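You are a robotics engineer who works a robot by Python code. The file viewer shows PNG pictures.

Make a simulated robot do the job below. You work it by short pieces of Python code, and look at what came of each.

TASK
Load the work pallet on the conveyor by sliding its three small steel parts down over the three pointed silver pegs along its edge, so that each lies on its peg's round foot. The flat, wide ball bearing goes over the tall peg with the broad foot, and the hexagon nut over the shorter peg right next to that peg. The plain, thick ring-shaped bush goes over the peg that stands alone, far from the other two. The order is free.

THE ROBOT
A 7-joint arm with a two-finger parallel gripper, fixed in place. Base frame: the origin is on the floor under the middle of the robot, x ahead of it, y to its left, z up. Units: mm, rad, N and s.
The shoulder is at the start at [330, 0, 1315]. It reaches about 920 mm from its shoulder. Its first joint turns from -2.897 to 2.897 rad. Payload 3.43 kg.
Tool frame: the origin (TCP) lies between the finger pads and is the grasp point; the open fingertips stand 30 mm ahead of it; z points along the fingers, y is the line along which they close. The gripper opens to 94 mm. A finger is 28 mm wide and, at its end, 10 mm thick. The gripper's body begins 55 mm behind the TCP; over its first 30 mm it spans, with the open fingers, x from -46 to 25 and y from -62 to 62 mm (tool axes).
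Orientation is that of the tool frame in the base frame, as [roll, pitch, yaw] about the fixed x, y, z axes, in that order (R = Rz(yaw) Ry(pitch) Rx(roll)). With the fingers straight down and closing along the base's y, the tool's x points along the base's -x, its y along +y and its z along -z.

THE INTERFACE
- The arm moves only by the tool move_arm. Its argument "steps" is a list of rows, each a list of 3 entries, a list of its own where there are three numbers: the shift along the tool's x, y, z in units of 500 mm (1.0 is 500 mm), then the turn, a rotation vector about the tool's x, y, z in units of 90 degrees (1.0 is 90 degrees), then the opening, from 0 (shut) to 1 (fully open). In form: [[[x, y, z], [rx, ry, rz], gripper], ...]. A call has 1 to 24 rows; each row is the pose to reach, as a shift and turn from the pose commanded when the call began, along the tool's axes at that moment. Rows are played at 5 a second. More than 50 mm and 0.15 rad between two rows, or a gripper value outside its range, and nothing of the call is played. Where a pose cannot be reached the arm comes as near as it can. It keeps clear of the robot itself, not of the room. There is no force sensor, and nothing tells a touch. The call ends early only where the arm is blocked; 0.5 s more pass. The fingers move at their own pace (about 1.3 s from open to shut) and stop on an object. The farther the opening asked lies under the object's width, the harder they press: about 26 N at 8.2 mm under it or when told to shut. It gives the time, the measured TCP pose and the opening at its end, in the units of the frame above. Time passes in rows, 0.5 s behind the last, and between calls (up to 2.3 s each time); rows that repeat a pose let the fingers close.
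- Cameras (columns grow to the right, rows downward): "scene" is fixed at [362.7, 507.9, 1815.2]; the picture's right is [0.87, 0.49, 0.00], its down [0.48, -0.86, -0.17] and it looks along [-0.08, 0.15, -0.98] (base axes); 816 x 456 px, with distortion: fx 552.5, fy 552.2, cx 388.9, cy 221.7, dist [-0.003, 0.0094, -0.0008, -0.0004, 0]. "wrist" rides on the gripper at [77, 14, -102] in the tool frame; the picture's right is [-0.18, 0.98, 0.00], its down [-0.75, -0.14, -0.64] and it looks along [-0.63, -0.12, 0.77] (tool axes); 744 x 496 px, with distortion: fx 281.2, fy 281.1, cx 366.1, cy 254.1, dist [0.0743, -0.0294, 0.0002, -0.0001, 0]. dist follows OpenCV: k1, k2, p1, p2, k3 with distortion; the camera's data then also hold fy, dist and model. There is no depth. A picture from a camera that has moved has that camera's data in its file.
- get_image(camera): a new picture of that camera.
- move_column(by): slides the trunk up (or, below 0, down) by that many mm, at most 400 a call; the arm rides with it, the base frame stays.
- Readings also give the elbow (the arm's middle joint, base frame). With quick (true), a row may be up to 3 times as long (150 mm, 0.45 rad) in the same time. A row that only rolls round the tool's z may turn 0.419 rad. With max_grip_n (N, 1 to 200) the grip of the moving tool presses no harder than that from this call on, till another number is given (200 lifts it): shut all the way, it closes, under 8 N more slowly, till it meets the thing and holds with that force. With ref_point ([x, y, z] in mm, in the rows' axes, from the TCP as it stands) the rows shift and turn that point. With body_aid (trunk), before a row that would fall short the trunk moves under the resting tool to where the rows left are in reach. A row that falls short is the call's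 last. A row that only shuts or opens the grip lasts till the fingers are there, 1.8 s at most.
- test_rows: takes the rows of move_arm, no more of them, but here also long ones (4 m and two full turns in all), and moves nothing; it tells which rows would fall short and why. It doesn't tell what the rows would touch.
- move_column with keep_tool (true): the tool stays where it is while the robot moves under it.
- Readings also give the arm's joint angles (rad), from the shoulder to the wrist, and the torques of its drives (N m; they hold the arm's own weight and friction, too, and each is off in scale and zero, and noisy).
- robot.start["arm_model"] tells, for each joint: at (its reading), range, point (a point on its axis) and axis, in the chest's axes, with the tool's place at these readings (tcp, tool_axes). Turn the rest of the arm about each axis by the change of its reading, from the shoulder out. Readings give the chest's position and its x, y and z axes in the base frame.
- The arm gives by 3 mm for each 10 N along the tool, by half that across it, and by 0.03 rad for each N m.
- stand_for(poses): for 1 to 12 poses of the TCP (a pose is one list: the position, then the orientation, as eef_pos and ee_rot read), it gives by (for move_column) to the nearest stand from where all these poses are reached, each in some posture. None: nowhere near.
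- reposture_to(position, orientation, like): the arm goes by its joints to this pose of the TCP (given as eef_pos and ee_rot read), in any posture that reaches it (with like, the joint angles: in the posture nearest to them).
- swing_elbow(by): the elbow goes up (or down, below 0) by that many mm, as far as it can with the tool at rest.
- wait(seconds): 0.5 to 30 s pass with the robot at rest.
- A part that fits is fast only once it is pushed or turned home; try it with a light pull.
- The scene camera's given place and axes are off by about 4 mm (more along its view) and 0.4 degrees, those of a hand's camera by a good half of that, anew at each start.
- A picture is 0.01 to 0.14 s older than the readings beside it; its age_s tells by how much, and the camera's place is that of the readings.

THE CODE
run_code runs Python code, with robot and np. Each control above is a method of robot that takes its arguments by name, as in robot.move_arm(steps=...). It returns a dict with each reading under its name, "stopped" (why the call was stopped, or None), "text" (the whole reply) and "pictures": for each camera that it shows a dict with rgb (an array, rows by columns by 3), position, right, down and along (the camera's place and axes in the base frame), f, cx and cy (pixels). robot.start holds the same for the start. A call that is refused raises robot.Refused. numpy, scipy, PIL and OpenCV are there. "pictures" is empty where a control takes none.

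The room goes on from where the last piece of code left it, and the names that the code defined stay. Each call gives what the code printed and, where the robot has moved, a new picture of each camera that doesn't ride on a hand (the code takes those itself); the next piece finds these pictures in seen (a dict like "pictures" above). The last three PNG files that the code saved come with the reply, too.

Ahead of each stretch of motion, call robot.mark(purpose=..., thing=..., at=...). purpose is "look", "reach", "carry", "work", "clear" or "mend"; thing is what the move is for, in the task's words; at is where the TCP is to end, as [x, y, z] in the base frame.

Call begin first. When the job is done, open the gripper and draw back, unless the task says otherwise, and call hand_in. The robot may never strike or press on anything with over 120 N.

Request:
begin()

```text
The code runs in /workdir/runs/start0.
t: 0.0
eef_pos: [306.2, 361.6, 1138.7]
ee_rot: [3.141, 0.0, -3.141]
opening: 93.9
joint angles: [-0.606, 1.613, -1.517, 2.08, -1.508, 1.597, -0.452]
joint torques: [-0.72, 20.44, 12.03, -1.33, 1.09, -0.06, 0.16]
elbow: [611.4, 240.4, 1334.3]
trunk travel left (down, up): [-510.0, 100.0]
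chest position: [329.8, -0.3, 1314.6]
chest axes: [[1.0, 0.0, -0.0001], [0.0, 1.0, -0.0001], [0.0001, 0.0001, 1.0]]
at 0 s; pictures: scene
```

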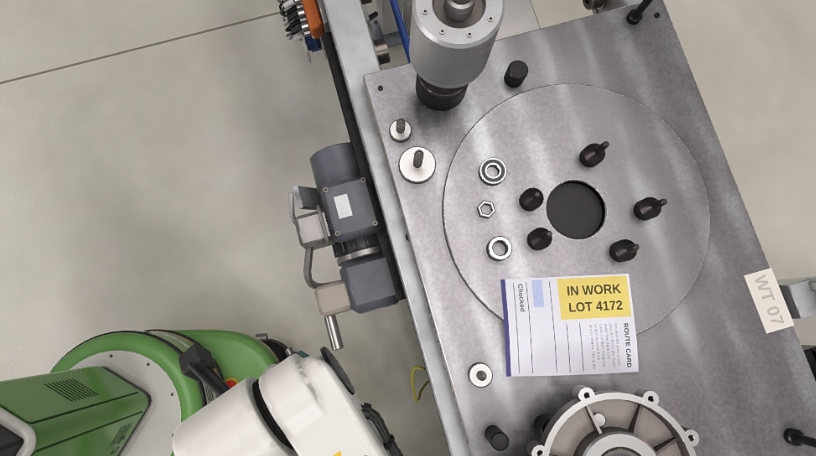

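```python
import numpy as np, cv2, json
from PIL import Image
s=robot.start
for k,v in s.items():
    if k!='pictures': print(k, v)
for c,p in s['pictures'].items():
    print(c,{k:v for k,v in p.items() if k!='rgb'})
sc=s['pictures']['scene']
im=Image.fromarray(sc['rgb']); im.crop((360,90,600,410)).resize((960,1280),Image.LANCZOS).save('sc_crop.png')
r=robot.get_image(camera='wrist')
print({k:v for k,v in r.items() if k!='pictures'})
w=r['pictures']['wrist']; print({k:v for k,v in w.items() if k!='rgb'})
Image.fromarray(w['rgb']).resize((1488,992),Image.LANCZOS).save('w0.png')
```

```text
stopped None
text t: 0.0
eef_pos: [306.2, 361.6, 1138.7]
ee_rot: [3.141, 0.0, -3.141]
opening: 93.9
joint angles: [-0.606, 1.613, -1.517, 2.08, -1.508, 1.597, -0.452]
joint torques: [-0.72, 20.44, 12.03, -1.33, 1.09, -0.06, 0.16]
elbow: [611.4, 240.4, 1334.3]
trunk travel left (down, up): [-510.0, 100.0]
chest position: [329.8, -0.3, 1314.6]
chest axes: [[1.0, 0.0, -0.0001], [0.0, 1.0, -0.0001], [0.0001, 0.0001, 1.0]]
t 0.0
eef_pos [306.2, 361.6, 1138.7]
ee_rot [3.141, 0.0, -3.141]
opening 93.9
joint angles [-0.606, 1.613, -1.517, 2.08, -1.508, 1.597, -0.452]
joint torques [-0.72, 20.44, 12.03, -1.33, 1.09, -0.06, 0.16]
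elbow [611.4, 240.4, 1334.3]
trunk travel left (down, up) [-510.0, 100.0]
chest position [329.8, -0.3, 1314.6]
chest axes [[1.0, 0.0, -0.0001], [0.0, 1.0, -0.0001], [0.0001, 0.0001, 1.0]]
arm_model {'at': [-0.60633, 1.61251, -1.51669, 2.08096, -1.50796, 1.5975, -0.45239], 'range': [[-2.86234, 2.86234], [-1.15192, 2.16421], [-2.56563, 2.56563], [0.03491, 2.56563], [-2.86234, 2.86234], [-2.00713, 2.00713], [-3.00197, 3.00197]], 'point': [[-0.2, -0.2, 100.3], [-0.2, -0.2, 0.3], [91.2, 63.2, 4.9], [283.0, 241.8, 17.8], [204.8, 321.4, 23.0], [-24.6, 361.1, 29.0], [-24.6, 361.1, -41.0]], 'axis': [[0.0001, 0.0001, -1.0], [0.5699, -0.8217, 0.0], [0.821, 0.5694, 0.0419], [-0.0036, -0.0683, 0.9977], [-0.8991, 0.437, 0.0267], [-0.4371, -0.8994, -0.0002], [0.0, 0.0002, -1.0]], 'slides': [False, False, False, False, False, False, False], 'tcp': [-24.6, 361.1, -176.0], 'tool_axes': [[-1.0, -0.0001, 0.0], [-0.0001, 1.0, 0.0002], [0.0, 0.0002, -1.0]]}
scene {'position': array([ 362.7,  507.9, 1815.2]), 'right': array([0.874 , 0.4859, 0.    ]), 'down': array([ 0.4784, -0.8606, -0.1747]), 'along': array([-0.0849,  0.1527, -0.9846]), 'f': 552.5, 'cx': 388.9, 'cy': 221.7, 'fy': 552.2, 'dist': array([-0.003 ,  0.0094, -0.0008, -0.0004,  0.    ]), 'model': 'radial', 'age_s': 0.047}
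wrist {'position': array([ 229.5,  375.5, 1241.1]), 'right': array([1.839e-01, 9.829e-01, 2.000e-04]), 'down': array([ 0.7545, -0.1413,  0.641 ]), 'along': array([ 0.6301, -0.1178, -0.7675]), 'f': 281.2, 'cx': 366.1, 'cy': 254.1, 'fy': 281.1, 'dist': array([ 0.0743, -0.0294,  0.0002, -0.0001,  0.    ]), 'model': 'radial', 'age_s': 0.046}
{'stopped': None, 'text': 'taken', 'taken': ''}
{'position': array([ 229.5,  375.5, 1241.1]), 'right': array([1.839e-01, 9.829e-01, 2.000e-04]), 'down': array([ 0.7545, -0.1413,  0.641 ]), 'along': array([ 0.6301, -0.1178, -0.7675]), 'f': 281.2, 'cx': 366.1, 'cy': 254.1, 'fy': 281.1, 'dist': array([ 0.0743, -0.0294,  0.0002, -0.0001,  0.    ]), 'model': 'radial', 'age_s': 0.046}
at 0 s; pictures: sc_crop.png, w0.png
```

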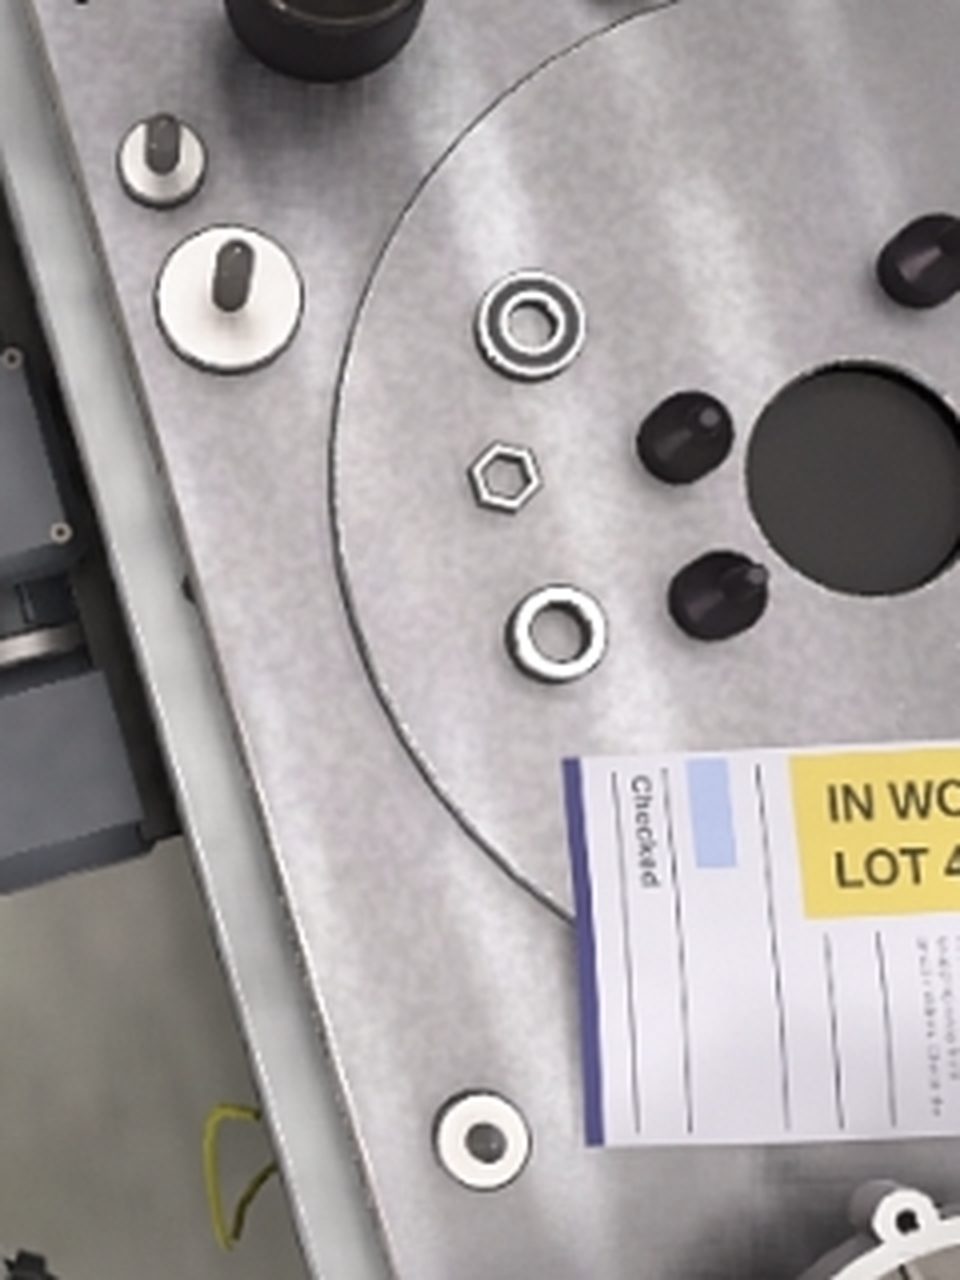

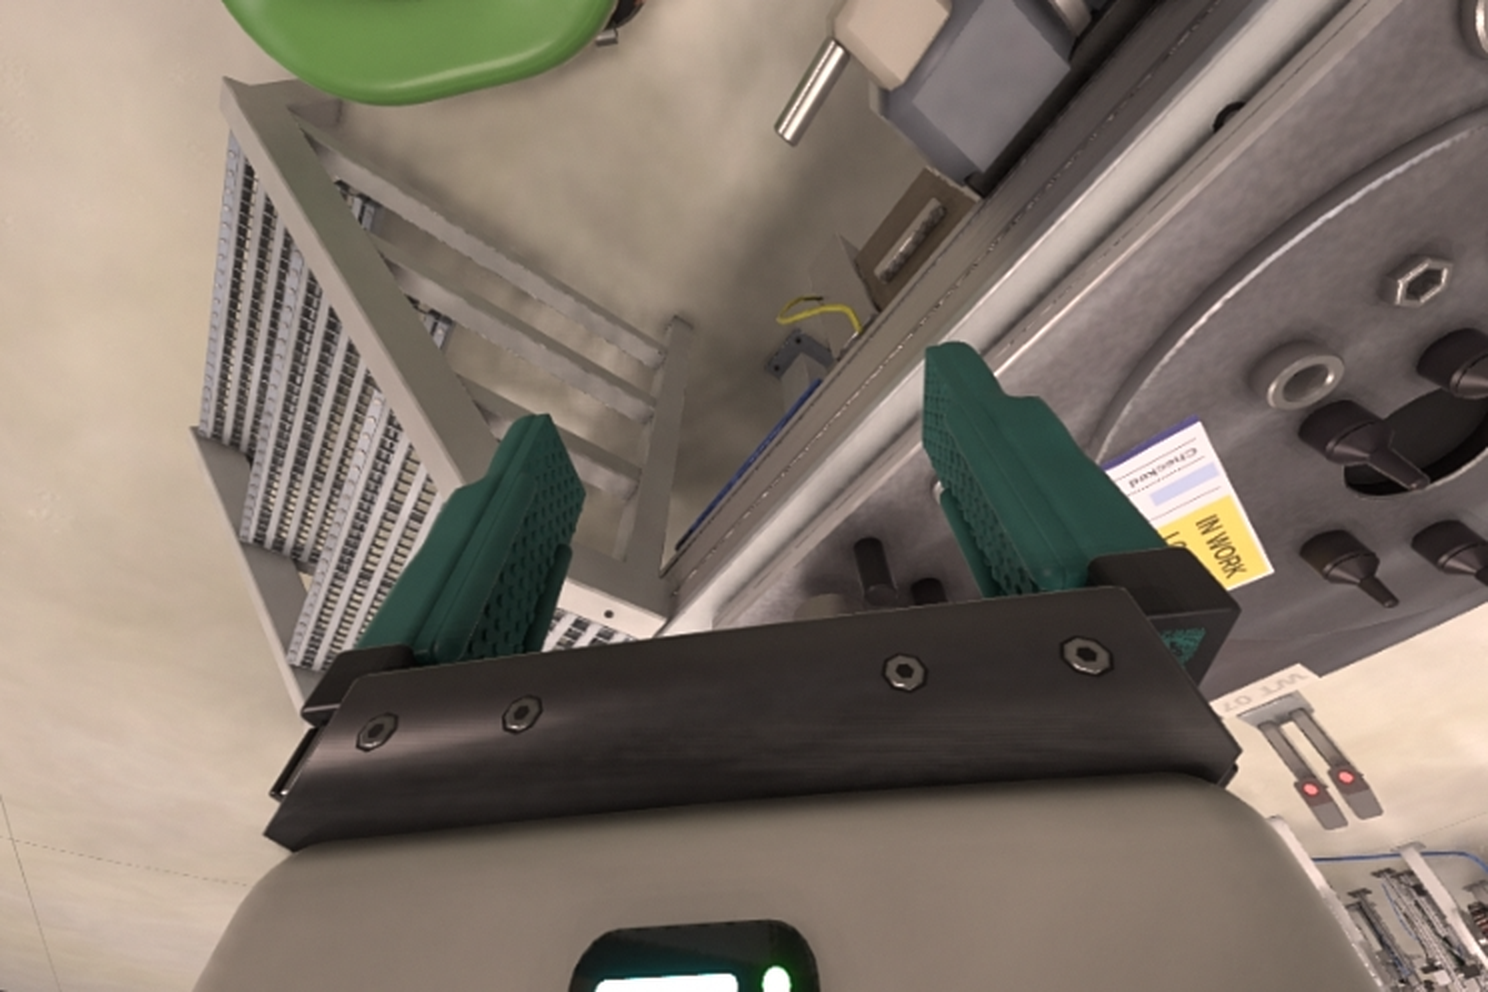

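```python
from scipy.spatial.transform import Rotation as Rot
def Kof(p): return np.array([[p['f'],0,p['cx']],[0,p['fy'],p['cy']],[0,0,1.]])
def Rof(p):
    M=np.array([p['right'],p['down'],p['along']],float)
    u,_,vt=np.linalg.svd(M); return u@vt
def ray(p,uv):
    n=cv2.undistortPointsIter(np.array([[uv]],float),Kof(p),np.array(p['dist'],float),None,None,(cv2.TERM_CRITERIA_COUNT|cv2.TERM_CRITERIA_EPS,100,1e-10))[0,0]
    d=Rof(p).T@np.array([n[0],n[1],1.]); return np.array(p['position'],float), d/np.linalg.norm(d)
def onz(p,uv,z):
    o,d=ray(p,uv); return o+d*(z-o[2])/d[2]
def proj(p,X):
    X=np.atleast_2d(np.array(X,float)); c=(X-np.array(p['position']))@Rof(p).T
    return cv2.projectPoints(c,np.zeros(3),np.zeros(3),Kof(p),np.array(p['dist'],float))[0][:,0]
def tri(obs):
    A=np.zeros((3,3));b=np.zeros(3);rs=[ray(p,uv) for p,uv in obs]
    for o,d in rs:
        M=np.eye(3)-np.outer(d,d);A+=M;b+=M@o
    X=np.linalg.solve(A,b)
    return X,[float(np.linalg.norm(np.cross(X-o,d))) for o,d in rs]
def crop(p,box,k,name,grid=None):
    im=Image.fromarray(p['rgb']).crop(box); im=im.resize((im.width*k,im.height*k),Image.BICUBIC); im.save(name); return im
w0=w
for n,a,b in [('bush',(498.6,247.6),(652,188.5)),('nut',(485.9,208.8),(710.5,141))]:
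    print(n,tri([(sc,a),(w0,b)]))
print('card corner',tri([(sc,(500,279)),(w0,(599,208.5))]))
print('card corner2',tri([(sc,(628.5,273.5)),(w0,(636.5,287))]))
crop(w0,(560,90,744,320),6,'a.png')
crop(sc,(370,0,720,300),4,'b.png')
crop(sc,(420,250,816,456),4,'c.png')
```

```text
bush (array([465.74184983, 698.7827104 , 903.81506942]), [1.2602550044577117, 1.2602550044576224])
nut (array([418.12573304, 749.52560743, 893.76645468]), [1.721374698792315, 1.7213746987921572])
card corner (array([493.63870524, 654.94610245, 891.41621651]), [1.9230130030193877, 1.923013003019537])
card corner2 (array([677.82295513, 768.95484597, 887.98869083]), [1.037640416930474, 1.0376404169305184])
at 0 s; pictures: a.png, b.png, c.png
```

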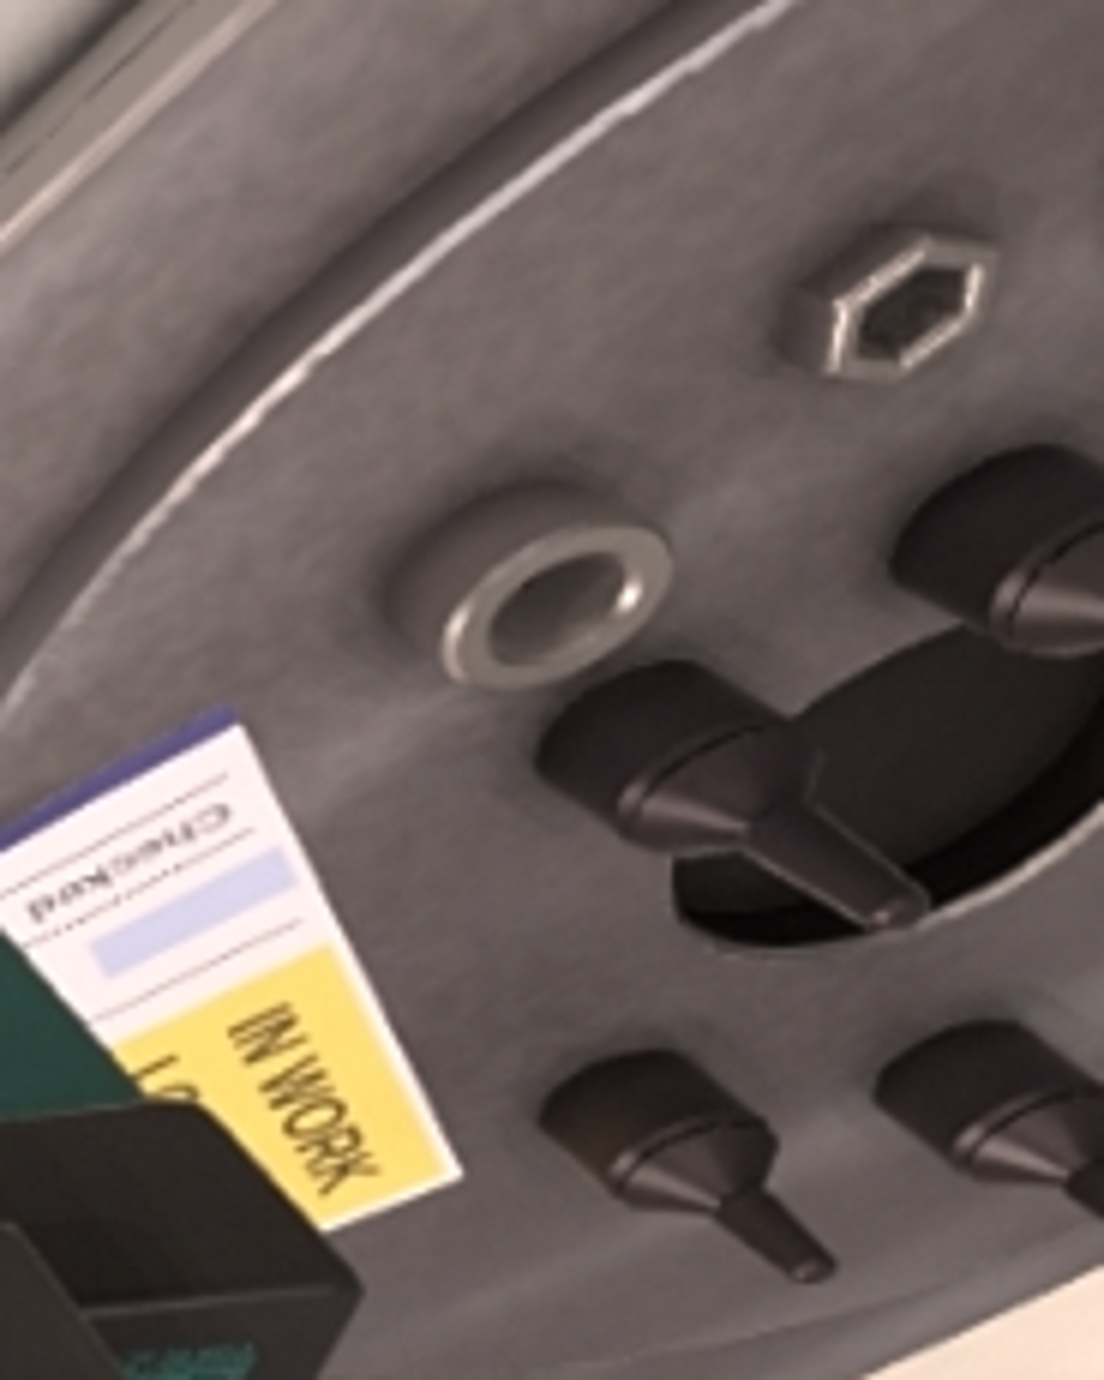

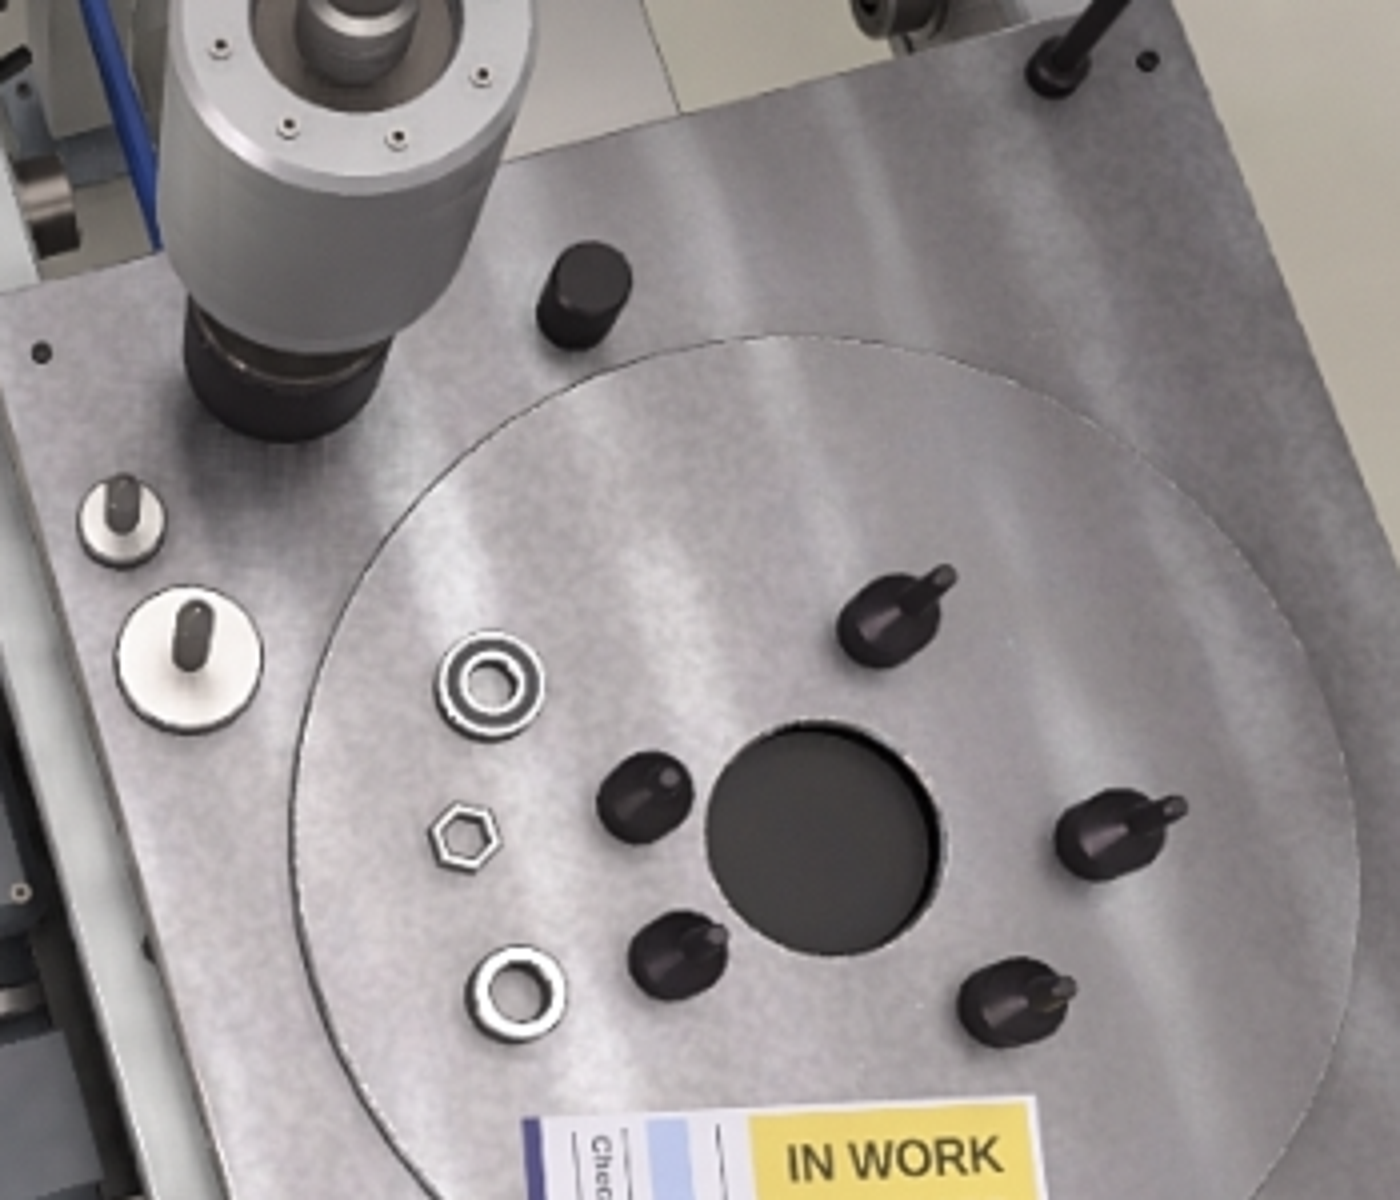

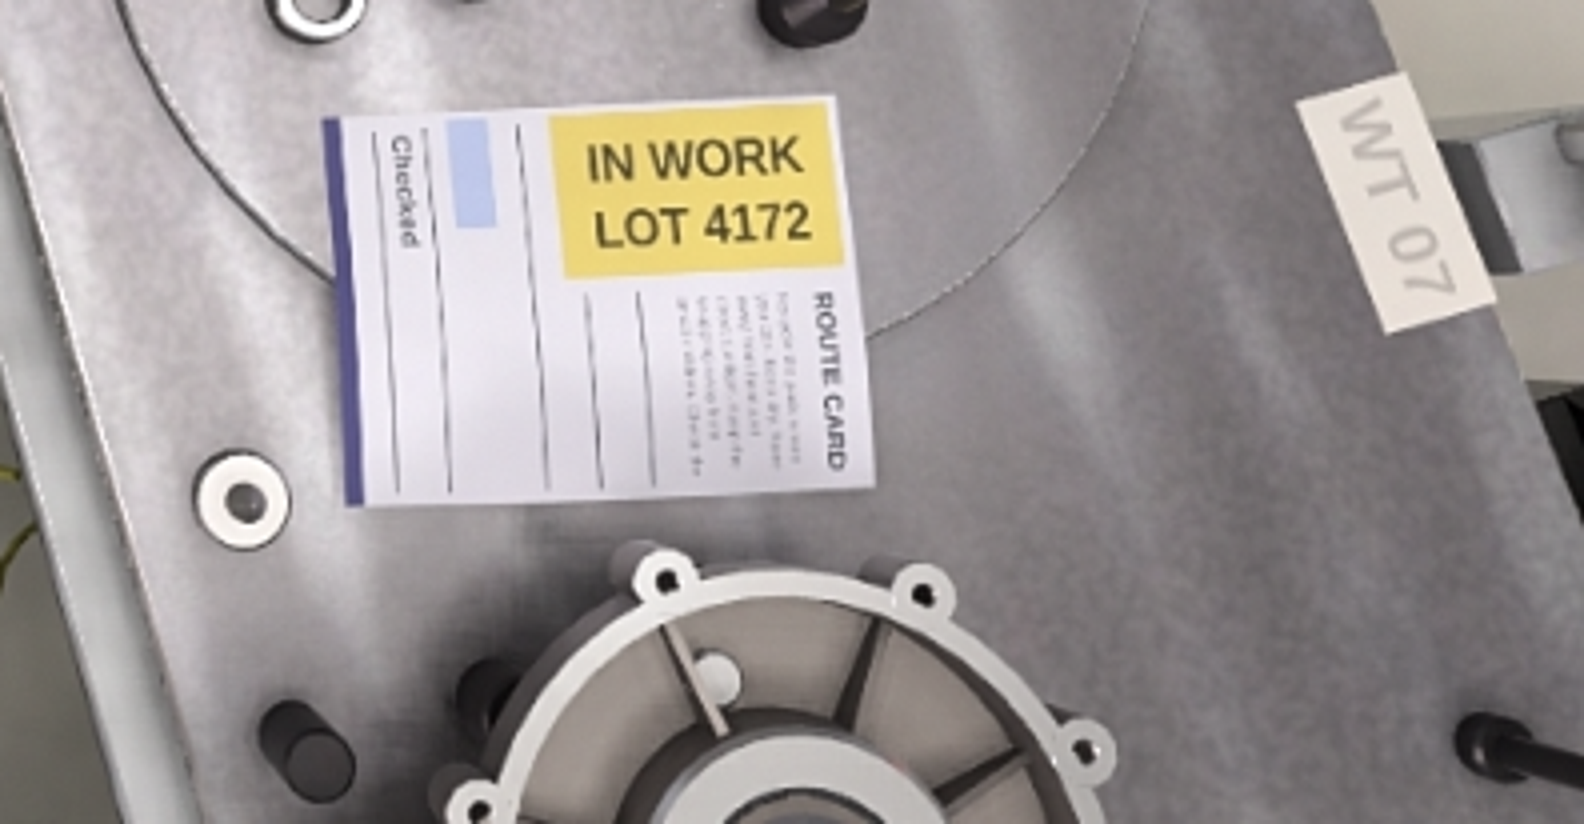

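```python
def b2(x,y): return (370+(x+.5)/4-.5,(y+.5)/4-.5)
def c2(x,y): return (420+(x+.5)/4-.5,250+(y+.5)/4-.5)
items={'bearing':(b2(490,685),897),'nut':(b2(465,836),895),'bush':(b2(518,992),902),
'foot_short':(b2(121,520),885),'foot_tall':(b2(189,658),885),'foot_lone':(c2(242,499),885),
'black1 base':(b2(636,803),890),'black2 base':(b2(670,960),890),'rotor base':(b2(285,360),885),
'blackpost':(c2(295,735),880),'corner':((364,75),878),'edge':((468,455),878),'housing lug':(c2(666,580),1000),'housing lug2':(c2(478,808),1000)}
for k,(uv,z) in items.items(): print(k,onz(sc,uv,z).round(1))
def dia(a,b,z): return np.linalg.norm(onz(sc,a,z)-onz(sc,b,z))
print('bearing',dia(b2(435,685),b2(546,685),897),dia(b2(467,685),b2(516,685),897))
print('bush',dia(b2(468,992),b2(568,992),902),dia(b2(489,992),b2(549,992),902))
print('nut',dia(b2(430,836),b2(501,836),895),dia(b2(444,836),b2(487,836),895))
print('feet',dia(b2(78,520),b2(166,520),885),dia(b2(115,658),b2(264,658),885),dia(c2(194,499),c2(291,499),885))
print('pegs',dia(b2(104,505),b2(139,505),905),dia(b2(174,635),b2(211,635),905),dia(c2(224,502),c2(264,502),905))
def a2(x,y): return (560+(x+.5)/6-.5,90+(y+.5)/6-.5)
print('black2 tip',tri([(sc,b2(716,935)),(w0,a2(900,912))]))
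print('black3 tip',tri([(sc,b2(1066,987)),(w0,a2(812,1268))]))
print('bush',tri([(sc,b2(518,992)),(w0,a2(558,606))]))
print('nut',tri([(sc,b2(465,836)),(w0,a2(908,305))]))
print('blackpost', tri([(sc,c2(322,765)),(w0,(440,298))]),tri([(sc,c2(322,765)),(w0,(434,274))]))
print(proj(w0,[onz(sc,c2(242,499),885)]))
crop(w0,(380,200,540,330),8,'a.png')
crop(sc,(380,105,450,195),14,'b.png')
crop(sc,(465,150,525,270),11,'c.png')
```

```text
bearing [395.3 813.8 897. ]
nut [416.4 750.4 895. ]
bush [465.7 700.3 902. ]
foot_short [219.3 805.6 885. ]
foot_tall [275.6 764.9 885. ]
foot_lone [535.6 503.2 885. ]
black1 base [474.1 800.1 890. ]
black2 base [517.1 746.3 890. ]
rotor base [247.2 906.6 885. ]
blackpost [597.7 431.7 880. ]
corner [111.7 866.8 878. ]
edge [577.7 382.4 878. ]
housing lug [ 658.8  552.2 1000. ]
housing lug2 [ 634.5  450.9 1000. ]
bearing 47.64216999775205 21.03127495913681
bush 41.65390390081641 24.992397789600023
nut 30.1696720463852 18.271773359770233
feet 38.75941134619537 64.89548349691451 39.56748462734746
pegs 15.10286891230496 15.798090484339669 15.962070929116283
black2 tip (array([518.17926282, 745.62016221, 957.79118001]), [1.2963831221815023, 1.2963831221814615])
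black3 tip (array([649.52813162, 797.28678039, 948.29426605]), [0.4633924417726637, 0.46339244177278044])
bush (array([466.570693  , 698.22377135, 906.79066821]), [1.757278289442847, 1.7572782894427847])
nut (array([417.82207605, 749.97997095, 893.3612597 ]), [1.5422862058715687, 1.5422862058717226])
blackpost (array([599.21688637, 430.52345779, 930.22246662]), [0.6521082661139119, 0.6521082661139443]) (array([616.64413801, 429.0444189 , 858.66125918]), [4.296772908459998, 4.296772908459854])
[[480.67863532 244.41421681]]
at 0 s; pictures: a.png, b.png, c.png
```

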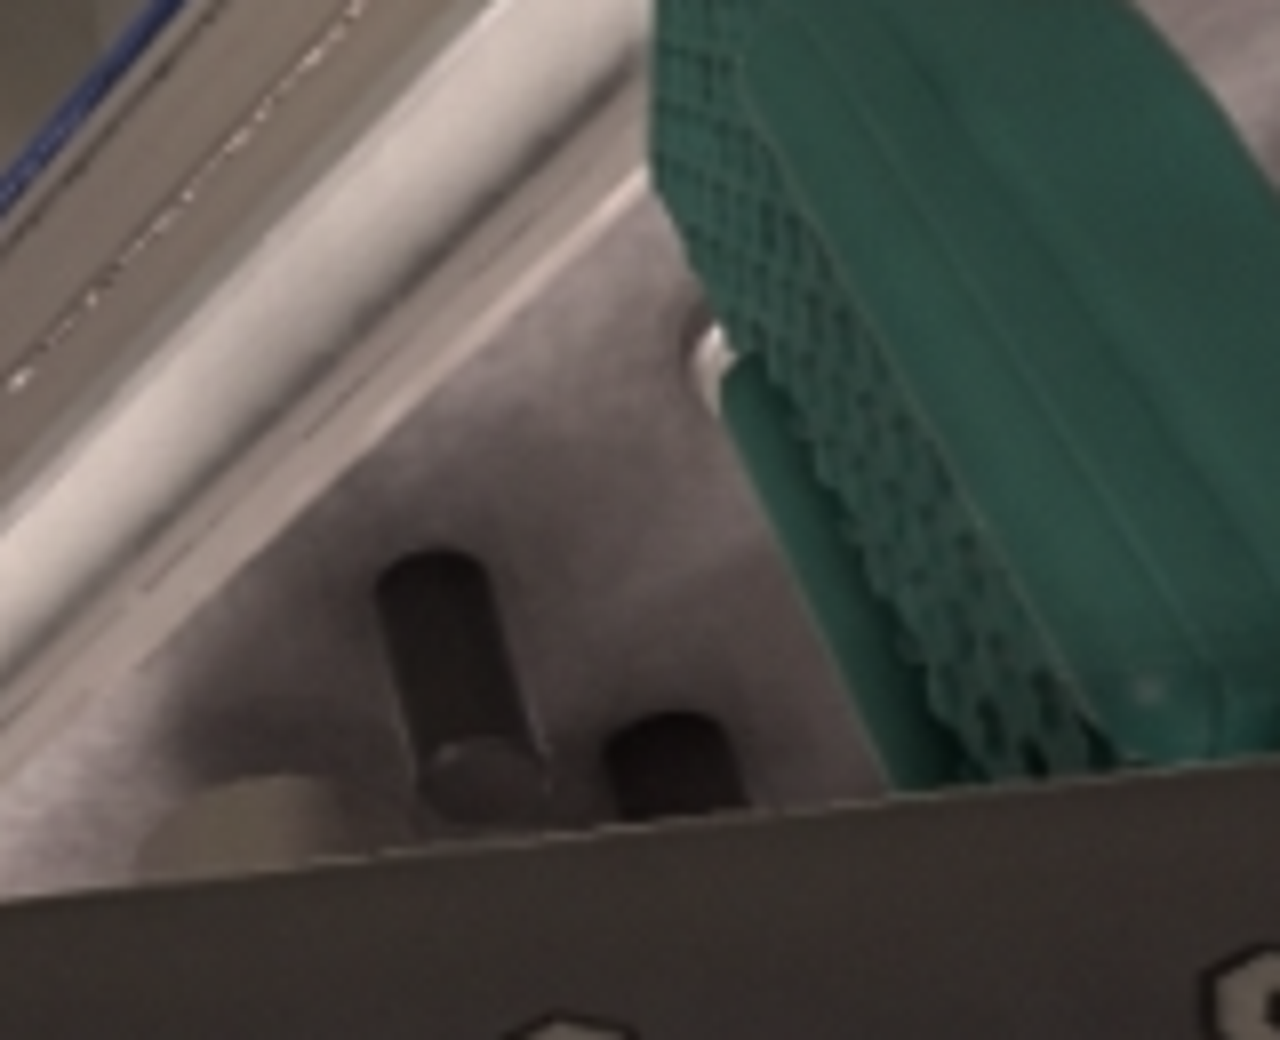

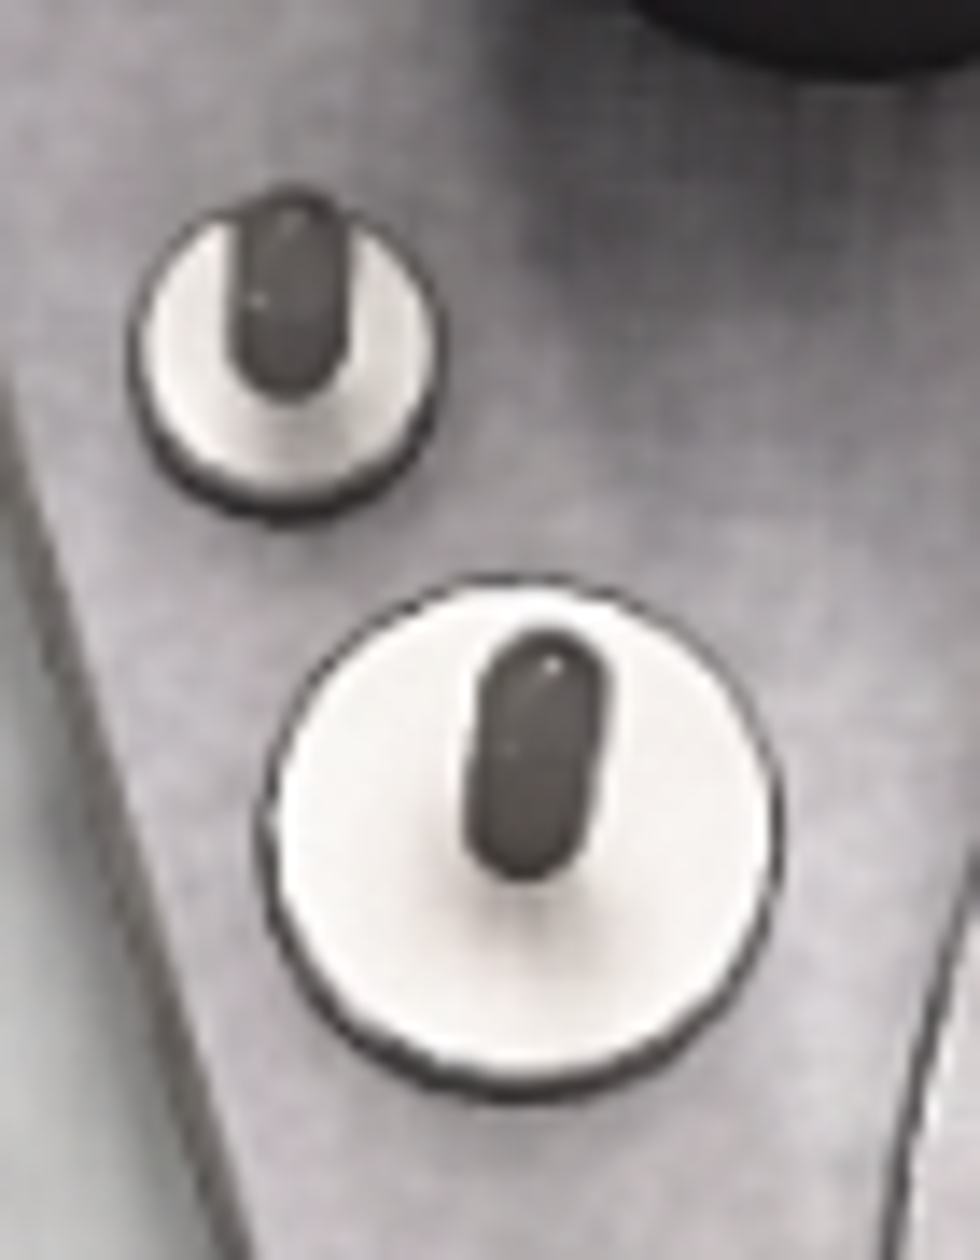

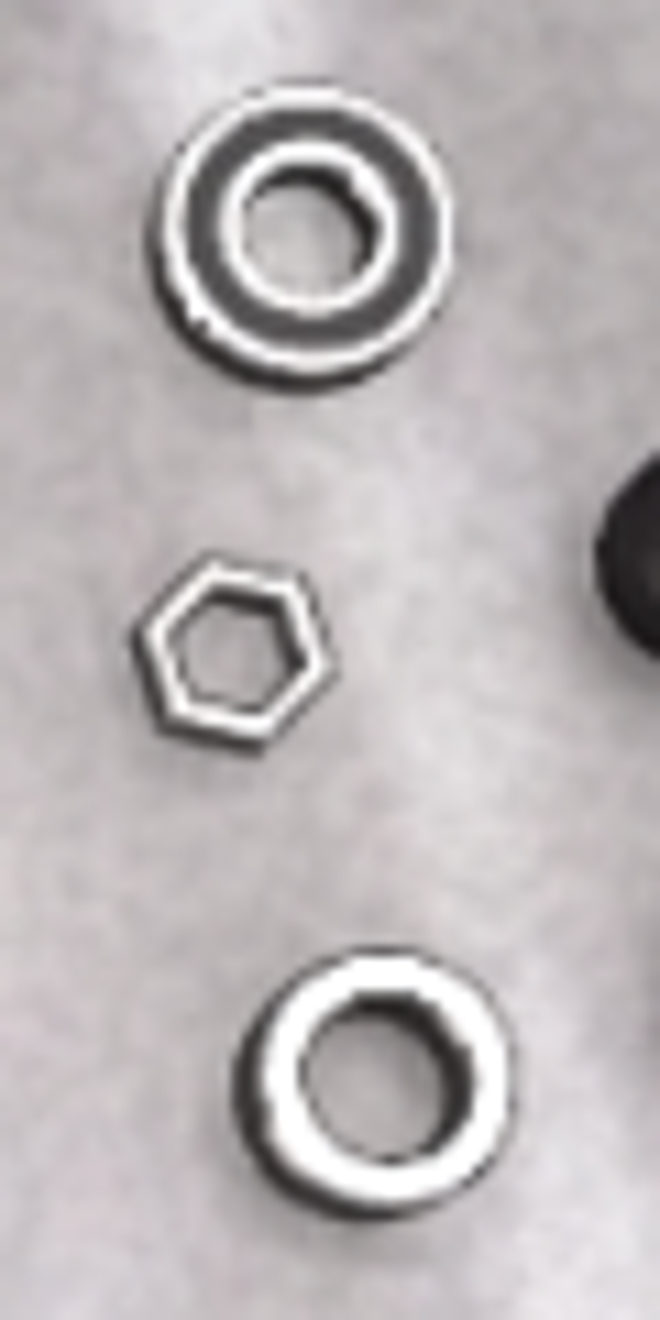

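```python
am=s['arm_model']; q0=np.array(am['at']); AX=np.array(am['axis']); AX/=np.linalg.norm(AX,axis=1)[:,None]; PT=np.array(am['point']); RNG=np.array(am['range'])
def fk(q,chest=np.array([329.8,-.3,1314.6])):
    R=np.eye(3);t=np.zeros(3);pts=[];axs=[]
    for i in range(7):
        pts.append(R@PT[i]+t+chest);axs.append(R@AX[i])
        Ri=Rot.from_rotvec(AX[i]*(q[i]-q0[i])).as_matrix()
        t=t+R@(PT[i]-Ri@PT[i]);R=R@Ri
    return R@np.array(am['tcp'])+t+chest,R@np.array(am['tool_axes']).T,np.array(pts),np.array(axs)
def Rtool(az,th):
    # fingers lean ahead toward azimuth az by th; camera (tool +x) on the upper/far side
    a,t=np.radians([az,th]); f=np.array([np.cos(a),np.sin(a),0]); up=np.array([0,0,1.])
    z=f*np.sin(t)-up*np.cos(t); x=f*np.cos(t)+up*np.sin(t); return np.column_stack([x,np.cross(z,x),z])
def eul(R): return Rot.from_matrix(R).as_euler('xyz')
def Rfrom(e): return Rot.from_euler('xyz',e).as_matrix()
def tcp_for(P,R,off=(-12,0,30)): return np.array(P,float)-R@np.array(off,float)
T={'bush':((466,700,888),70),'lone':((536,503,888),60),'lone_hi':((536,503,970),60),'nut':((416,750,887),79),'short':((219,806,887),72),'short_hi':((219,806,960),72),'bear':((395,814,887),79),'bear_hi':((395,814,985),79),'tall':((276,765,887),85),'tall_hi':((276,765,985),85)}
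for th in (25,30,35,40,45):
    out=[]
    for k,(P,az) in T.items():
        R=Rtool(az,th); r=robot.stand_for(poses=[list(map(float,tcp_for(P,R)))+list(map(float,eul(R)))])
        out.append((k,r.get('by',r['text'])))
    print(th,out)
print(r)
```

```text
25 [('bush', -200.0), ('lone', 0.0), ('lone_hi', 0.0), ('nut', -200.0), ('short', None), ('short_hi', None), ('bear', None), ('bear_hi', None), ('tall', -200.0), ('tall_hi', -100.0)]
30 [('bush', -200.0), ('lone', 0.0), ('lone_hi', 0.0), ('nut', -200.0), ('short', None), ('short_hi', None), ('bear', None), ('bear_hi', None), ('tall', -200.0), ('tall_hi', -100.0)]
35 [('bush', -200.0), ('lone', 0.0), ('lone_hi', 0.0), ('nut', -200.0), ('short', None), ('short_hi', None), ('bear', None), ('bear_hi', None), ('tall', -200.0), ('tall_hi', -100.0)]
40 [('bush', -200.0), ('lone', 0.0), ('lone_hi', 0.0), ('nut', -200.0), ('short', None), ('short_hi', None), ('bear', -200.0), ('bear_hi', -100.0), ('tall', -200.0), ('tall_hi', -100.0)]
45 [('bush', -100.0), ('lone', 0.0), ('lone_hi', 0.0), ('nut', -200.0), ('short', -200.0), ('short_hi', -100.0), ('bear', -200.0), ('bear_hi', -100.0), ('tall', -200.0), ('tall_hi', -100.0)]
{'stopped': None, 'text': 'by: -100.0', 'by': -100.0, 'pictures': {}}
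at 0 s; pictures: scene
```

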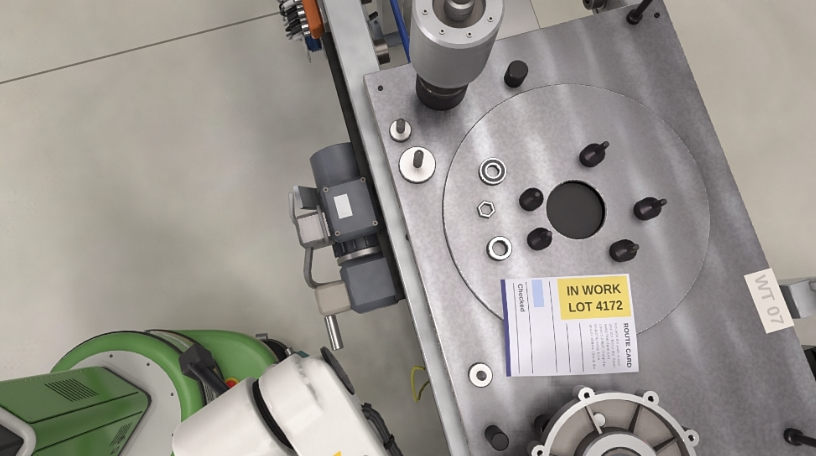

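```python
def jac(q,chest):
    p,R,pts,axs=fk(q,chest); return p,R,np.vstack([np.cross(axs,p-pts).T/300,axs.T])
def ik(p,R,q,chest,n=200):
    q=np.array(q,float)
    for i in range(n):
        pp,RR,J=jac(q,chest); e=np.r_[(p-pp)/300,Rot.from_matrix(R@RR.T).as_rotvec()]
        if np.linalg.norm(e)<1e-5: break
        dq=J.T@np.linalg.solve(J@J.T+1e-4*np.eye(6),e); dq*=min(1,.1/np.abs(dq).max()); q=np.clip(q+dq,RNG[:,0],RNG[:,1])
    pp,RR,_,_=fk(q,chest); return q,np.linalg.norm(p-pp),Rot.from_matrix(R@RR.T).magnitude()
cmdP=np.array(s['eef_pos'],float); cmdR=Rfrom(s['ee_rot'])
def row(p,R,g,P0=None,R0=None):
    P0=cmdP if P0 is None else P0; R0=cmdR if R0 is None else R0
    return [list(map(float,R0.T@(np.array(p)-P0)/500)),list(map(float,Rot.from_matrix(R0.T@R).as_rotvec()/(np.pi/2))),float(g)]
for dz in (0,-100,-200):
  ch=np.array([329.8,-.3,1314.6+dz])
  for k in ('bush','lone','nut','short','bear','tall'):
    P,az=T[k]; o=[]
    for th in (30,35,40,45):
        R=Rtool(az,th); p=tcp_for(P,R); q=q0.copy(); rv=Rot.from_matrix(cmdR.T@R).as_rotvec()
        for u in np.linspace(0,1,12)[1:]:
            q,e1,e2=ik(cmdP*(1-u)+p*u,cmdR@Rot.from_rotvec(rv*u).as_matrix(),q,ch,40)
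        o.append((th,round(e1,1),round(q[3],2)))
    print(dz,k,o,q.round(2),fk(q,ch)[2][3].round())
R=Rtool(70,35);p=tcp_for(T['bush'][0],R)
print(robot.test_rows(steps=[row(p+[0,0,100],R,.7),row(p,R,.7)])['text'])
```

```text
0 bush [(30, np.float64(0.0), np.float64(0.88)), (35, np.float64(0.0), np.float64(0.99)), (40, np.float64(0.0), np.float64(1.09)), (45, np.float64(0.0), np.float64(1.17))] [-0.76  1.04 -1.38  1.17 -2.71  0.95  0.88] [ 538.  250. 1133.]
0 lone [(30, np.float64(0.0), np.float64(1.71)), (35, np.float64(0.0), np.float64(1.78)), (40, np.float64(0.0), np.float64(1.84)), (45, np.float64(1.6), np.float64(1.88))] [-0.13  0.94 -1.68  1.88 -2.86  1.24  1.05] [ 619.   74. 1092.]
0 nut [(30, np.float64(0.0), np.float64(0.51)), (35, np.float64(0.0), np.float64(0.67)), (40, np.float64(0.0), np.float64(0.79)), (45, np.float64(0.0), np.float64(0.9))] [-0.95  1.09 -1.35  0.9  -2.54  0.76  0.68] [ 493.  293. 1152.]
0 short [(30, np.float64(214.1), np.float64(0.22)), (35, np.float64(128.4), np.float64(0.1)), (40, np.float64(119.8), np.float64(0.2)), (45, np.float64(98.1), np.float64(0.12))] [-1.71  1.23 -0.15  0.12 -2.86  0.7   0.74] [ 273.  357. 1225.]
0 bear [(30, np.float64(90.8), np.float64(0.06)), (35, np.float64(76.4), np.float64(0.11)), (40, np.float64(57.8), np.float64(0.1)), (45, np.float64(20.2), np.float64(0.2))] [-1.4   1.12 -0.23  0.2  -2.86  0.54  0.13] [ 382.  346. 1186.]
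0 tall [(30, np.float64(0.0), np.float64(0.31)), (35, np.float64(0.0), np.float64(0.53)), (40, np.float64(0.0), np.float64(0.68)), (45, np.float64(0.0), np.float64(0.8))] [-1.21  1.12 -1.35  0.8  -2.57  0.77  0.78] [ 415.  329. 1162.]
-100 bush [(30, np.float64(0.0), np.float64(1.04)), (35, np.float64(0.0), np.float64(1.14)), (40, np.float64(0.0), np.float64(1.23)), (45, np.float64(0.0), np.float64(1.32))] [-0.72  1.24 -1.44  1.32 -2.53  1.08  0.93] [ 570.  260. 1099.]
-100 lone [(30, np.float64(0.0), np.float64(1.82)), (35, np.float64(0.0), np.float64(1.89)), (40, np.float64(0.0), np.float64(1.95)), (45, np.float64(0.0), np.float64(2.01))] [-0.18  1.12 -1.56  2.01 -2.67  1.39  1.1 ] [ 652.   95. 1055.]
-100 nut [(30, np.float64(0.0), np.float64(0.75)), (35, np.float64(0.0), np.float64(0.88)), (40, np.float64(0.0), np.float64(0.99)), (45, np.float64(0.0), np.float64(1.09))] [-0.88  1.27 -1.42  1.09 -2.41  0.92  0.74] [ 527.  298. 1109.]
-100 short [(30, np.float64(54.9), np.float64(0.2)), (35, np.float64(54.5), np.float64(0.1)), (40, np.float64(0.0), np.float64(0.09)), (45, np.float64(0.0), np.float64(0.44))] [-1.53  1.37 -1.42  0.44 -2.42  0.91  0.96] [ 308.  365. 1146.]
-100 bear [(30, np.float64(29.8), np.float64(0.13)), (35, np.float64(0.6), np.float64(0.14)), (40, np.float64(0.0), np.float64(0.42)), (45, np.float64(0.0), np.float64(0.6))] [-1.15  1.32 -1.37  0.6  -2.25  0.76  0.54] [ 444.  344. 1129.]
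-100 tall [(30, np.float64(0.0), np.float64(0.63)), (35, np.float64(0.0), np.float64(0.78)), (40, np.float64(0.0), np.float64(0.9)), (45, np.float64(0.0), np.float64(1.01))] [-1.13  1.3  -1.44  1.01 -2.42  0.93  0.84] [ 450.  339. 1120.]
-200 bush [(30, np.float64(0.0), np.float64(1.08)), (35, np.float64(0.0), np.float64(1.19)), (40, np.float64(0.0), np.float64(1.28)), (45, np.float64(0.0), np.float64(1.37))] [-0.71  1.47 -1.47  1.37 -2.32  1.15  0.97] [ 585.  269. 1080.]
-200 lone [(30, np.float64(0.0), np.float64(1.84)), (35, np.float64(0.0), np.float64(1.92)), (40, np.float64(0.0), np.float64(1.99)), (45, np.float64(0.0), np.float64(2.06))] [-0.23  1.41 -1.48  2.06 -2.41  1.44  1.21] [ 678.  118. 1057.]
-200 nut [(30, np.float64(0.0), np.float64(0.82)), (35, np.float64(0.0), np.float64(0.95)), (40, np.float64(0.0), np.float64(1.06)), (45, np.float64(0.0), np.float64(1.16))] [-0.86  1.47 -1.46  1.16 -2.22  1.01  0.76] [ 543.  304. 1080.]
-200 short [(30, np.float64(19.9), np.float64(0.04)), (35, np.float64(0.3), np.float64(0.12)), (40, np.float64(0.0), np.float64(0.43)), (45, np.float64(0.0), np.float64(0.6))] [-1.45  1.54 -1.56  0.6  -2.22  1.04  0.98] [ 336.  372. 1106.]
-200 bear [(30, np.float64(85.6), np.float64(0.03)), (35, np.float64(0.0), np.float64(0.35)), (40, np.float64(0.0), np.float64(0.58)), (45, np.float64(0.0), np.float64(0.73))] [-1.09  1.48 -1.45  0.73 -2.11  0.89  0.58] [ 467.  345. 1087.]
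-200 tall [(30, np.float64(0.0), np.float64(0.71)), (35, np.float64(0.0), np.float64(0.85)), (40, np.float64(0.0), np.float64(0.97)), (45, np.float64(0.0), np.float64(1.08))] [-1.1   1.5  -1.51  1.08 -2.22  1.01  0.85] [ 464.  347. 1093.]
every row is in reach
at 0 s; pictures: scene
```

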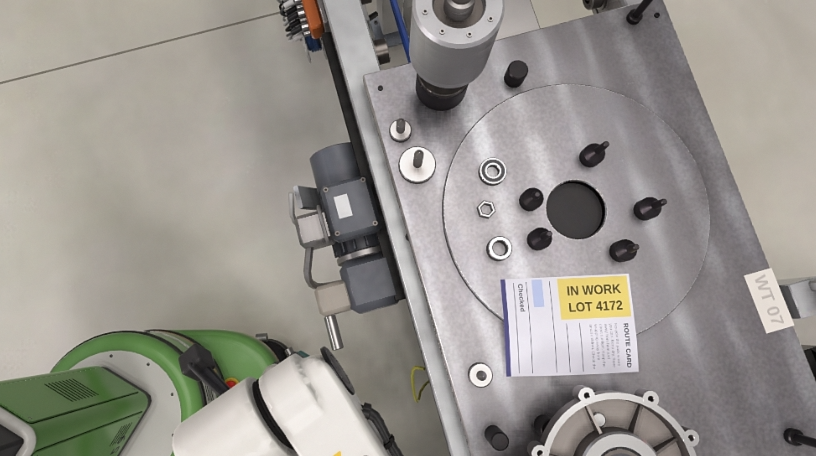

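```python
from scipy.interpolate import PchipInterpolator
from scipy.spatial.transform import Slerp
cmdG=1.0; shots={}; last=s
def path(wps,vmax=40.,wmax=0.13,nmin=3,ease=True):
    """wps: list of (p,R,g) after the commanded pose; gives poses on a smooth path"""
    Ps=np.array([cmdP]+[w[0] for w in wps],float); Rs=Rot.from_matrix(np.array([cmdR]+[w[1] for w in wps])); Gs=np.array([cmdG]+[w[2] for w in wps])
    L=[max(np.linalg.norm(Ps[i+1]-Ps[i])/vmax,(Rs[i].inv()*Rs[i+1]).magnitude()/wmax,1e-3) for i in range(len(wps))]
    S=np.r_[0,np.cumsum(L)]; fp=PchipInterpolator(S,Ps); fr=Slerp(S,Rs)
    for n in range(max(nmin,int(np.ceil(S[-1]))),60):
        v=np.ones(n)
        if ease and n>=3:
            v[0]=.5; v[-1]=.4
            if n>=7: v[1]=.85; v[-2]=.75
        u=np.minimum(np.cumsum(v)/v.sum()*S[-1],S[-1])
        out=[(fp(x),fr(x).as_matrix(),float(np.interp(x,S,Gs))) for x in u]
        pp=[(cmdP,cmdR,0)]+out
        if max(np.linalg.norm(pp[i+1][0]-pp[i][0]) for i in range(n))<=min(49,vmax*1.2) and max(Rot.from_matrix(pp[i][1].T@pp[i+1][1]).magnitude() for i in range(n))<=0.148: return out
def play(poses,**kw):
    global cmdP,cmdR,cmdG,last
    r=robot.move_arm(steps=[row(*x) for x in poses],**kw); last=r
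    cmdP,cmdR,cmdG=np.array(poses[-1][0]),poses[-1][1],poses[-1][2]
    print(r['text']); 
    print('stopped',r['stopped'],'err',(np.array(r['eef_pos'])-cmdP).round(1),'rot',Rot.from_matrix(Rfrom(r['ee_rot'])@cmdR.T).as_rotvec().round(4))
    return r
def shot(name):
    p=robot.get_image(camera='wrist')['pictures']['wrist']; p['tcp']=np.array(last['eef_pos'],float); p['R']=Rfrom(last['ee_rot']); p['open']=last['opening']; shots[name]=p
    Image.fromarray(p['rgb']).resize((1488,992),Image.BICUBIC).save(name+'.png'); return p
w0['tcp']=np.array(s['eef_pos']);w0['R']=Rfrom(s['ee_rot']);w0['open']=93.9;shots['w0']=w0
Rb=Rtool(70,35); p1=tcp_for((456,660,1005),Rb)
ps=path([(p1,Rb,.68)]); print(len(ps),p1)
t=robot.test_rows(steps=[row(*x) for x in ps])['text']; print(t)
if 'every row' in t:
    robot.mark(purpose='reach',thing='bush',at=[float(x) for x in tcp_for((466,700,888),Rb)])
    play(ps); w1=shot('w1')
```

```text
16 [ 453.47675715  653.06744723 1036.45747856]
every row is in reach
t: 4.2
eef_pos: [452.5, 653.2, 1036.4]
ee_rot: [-3.139, -0.609, 1.221]
opening: 63.9
joint angles: [-0.689, 1.321, -1.463, 1.379, -2.299, 1.22, 0.895]
joint torques: [-1.1, 27.93, 12.82, 2.79, 0.36, -0.4, 0.11]
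elbow: [582.2, 258.8, 1223.2]
joints allow a turn about the tool's z of: [2.618, -1.222]
trunk travel left (down, up): [-510.0, 100.0]
chest position: [330.5, -0.5, 1312.7]
chest axes: [[1.0, 0.0, -0.0002], [0.0, 1.0, -0.0002], [0.0002, 0.0002, 1.0]]
stopped None err [-1.   0.1 -0.1] rot [-0.001   0.0026  0.0008]
at 4 s; pictures: scene, w1.png
```

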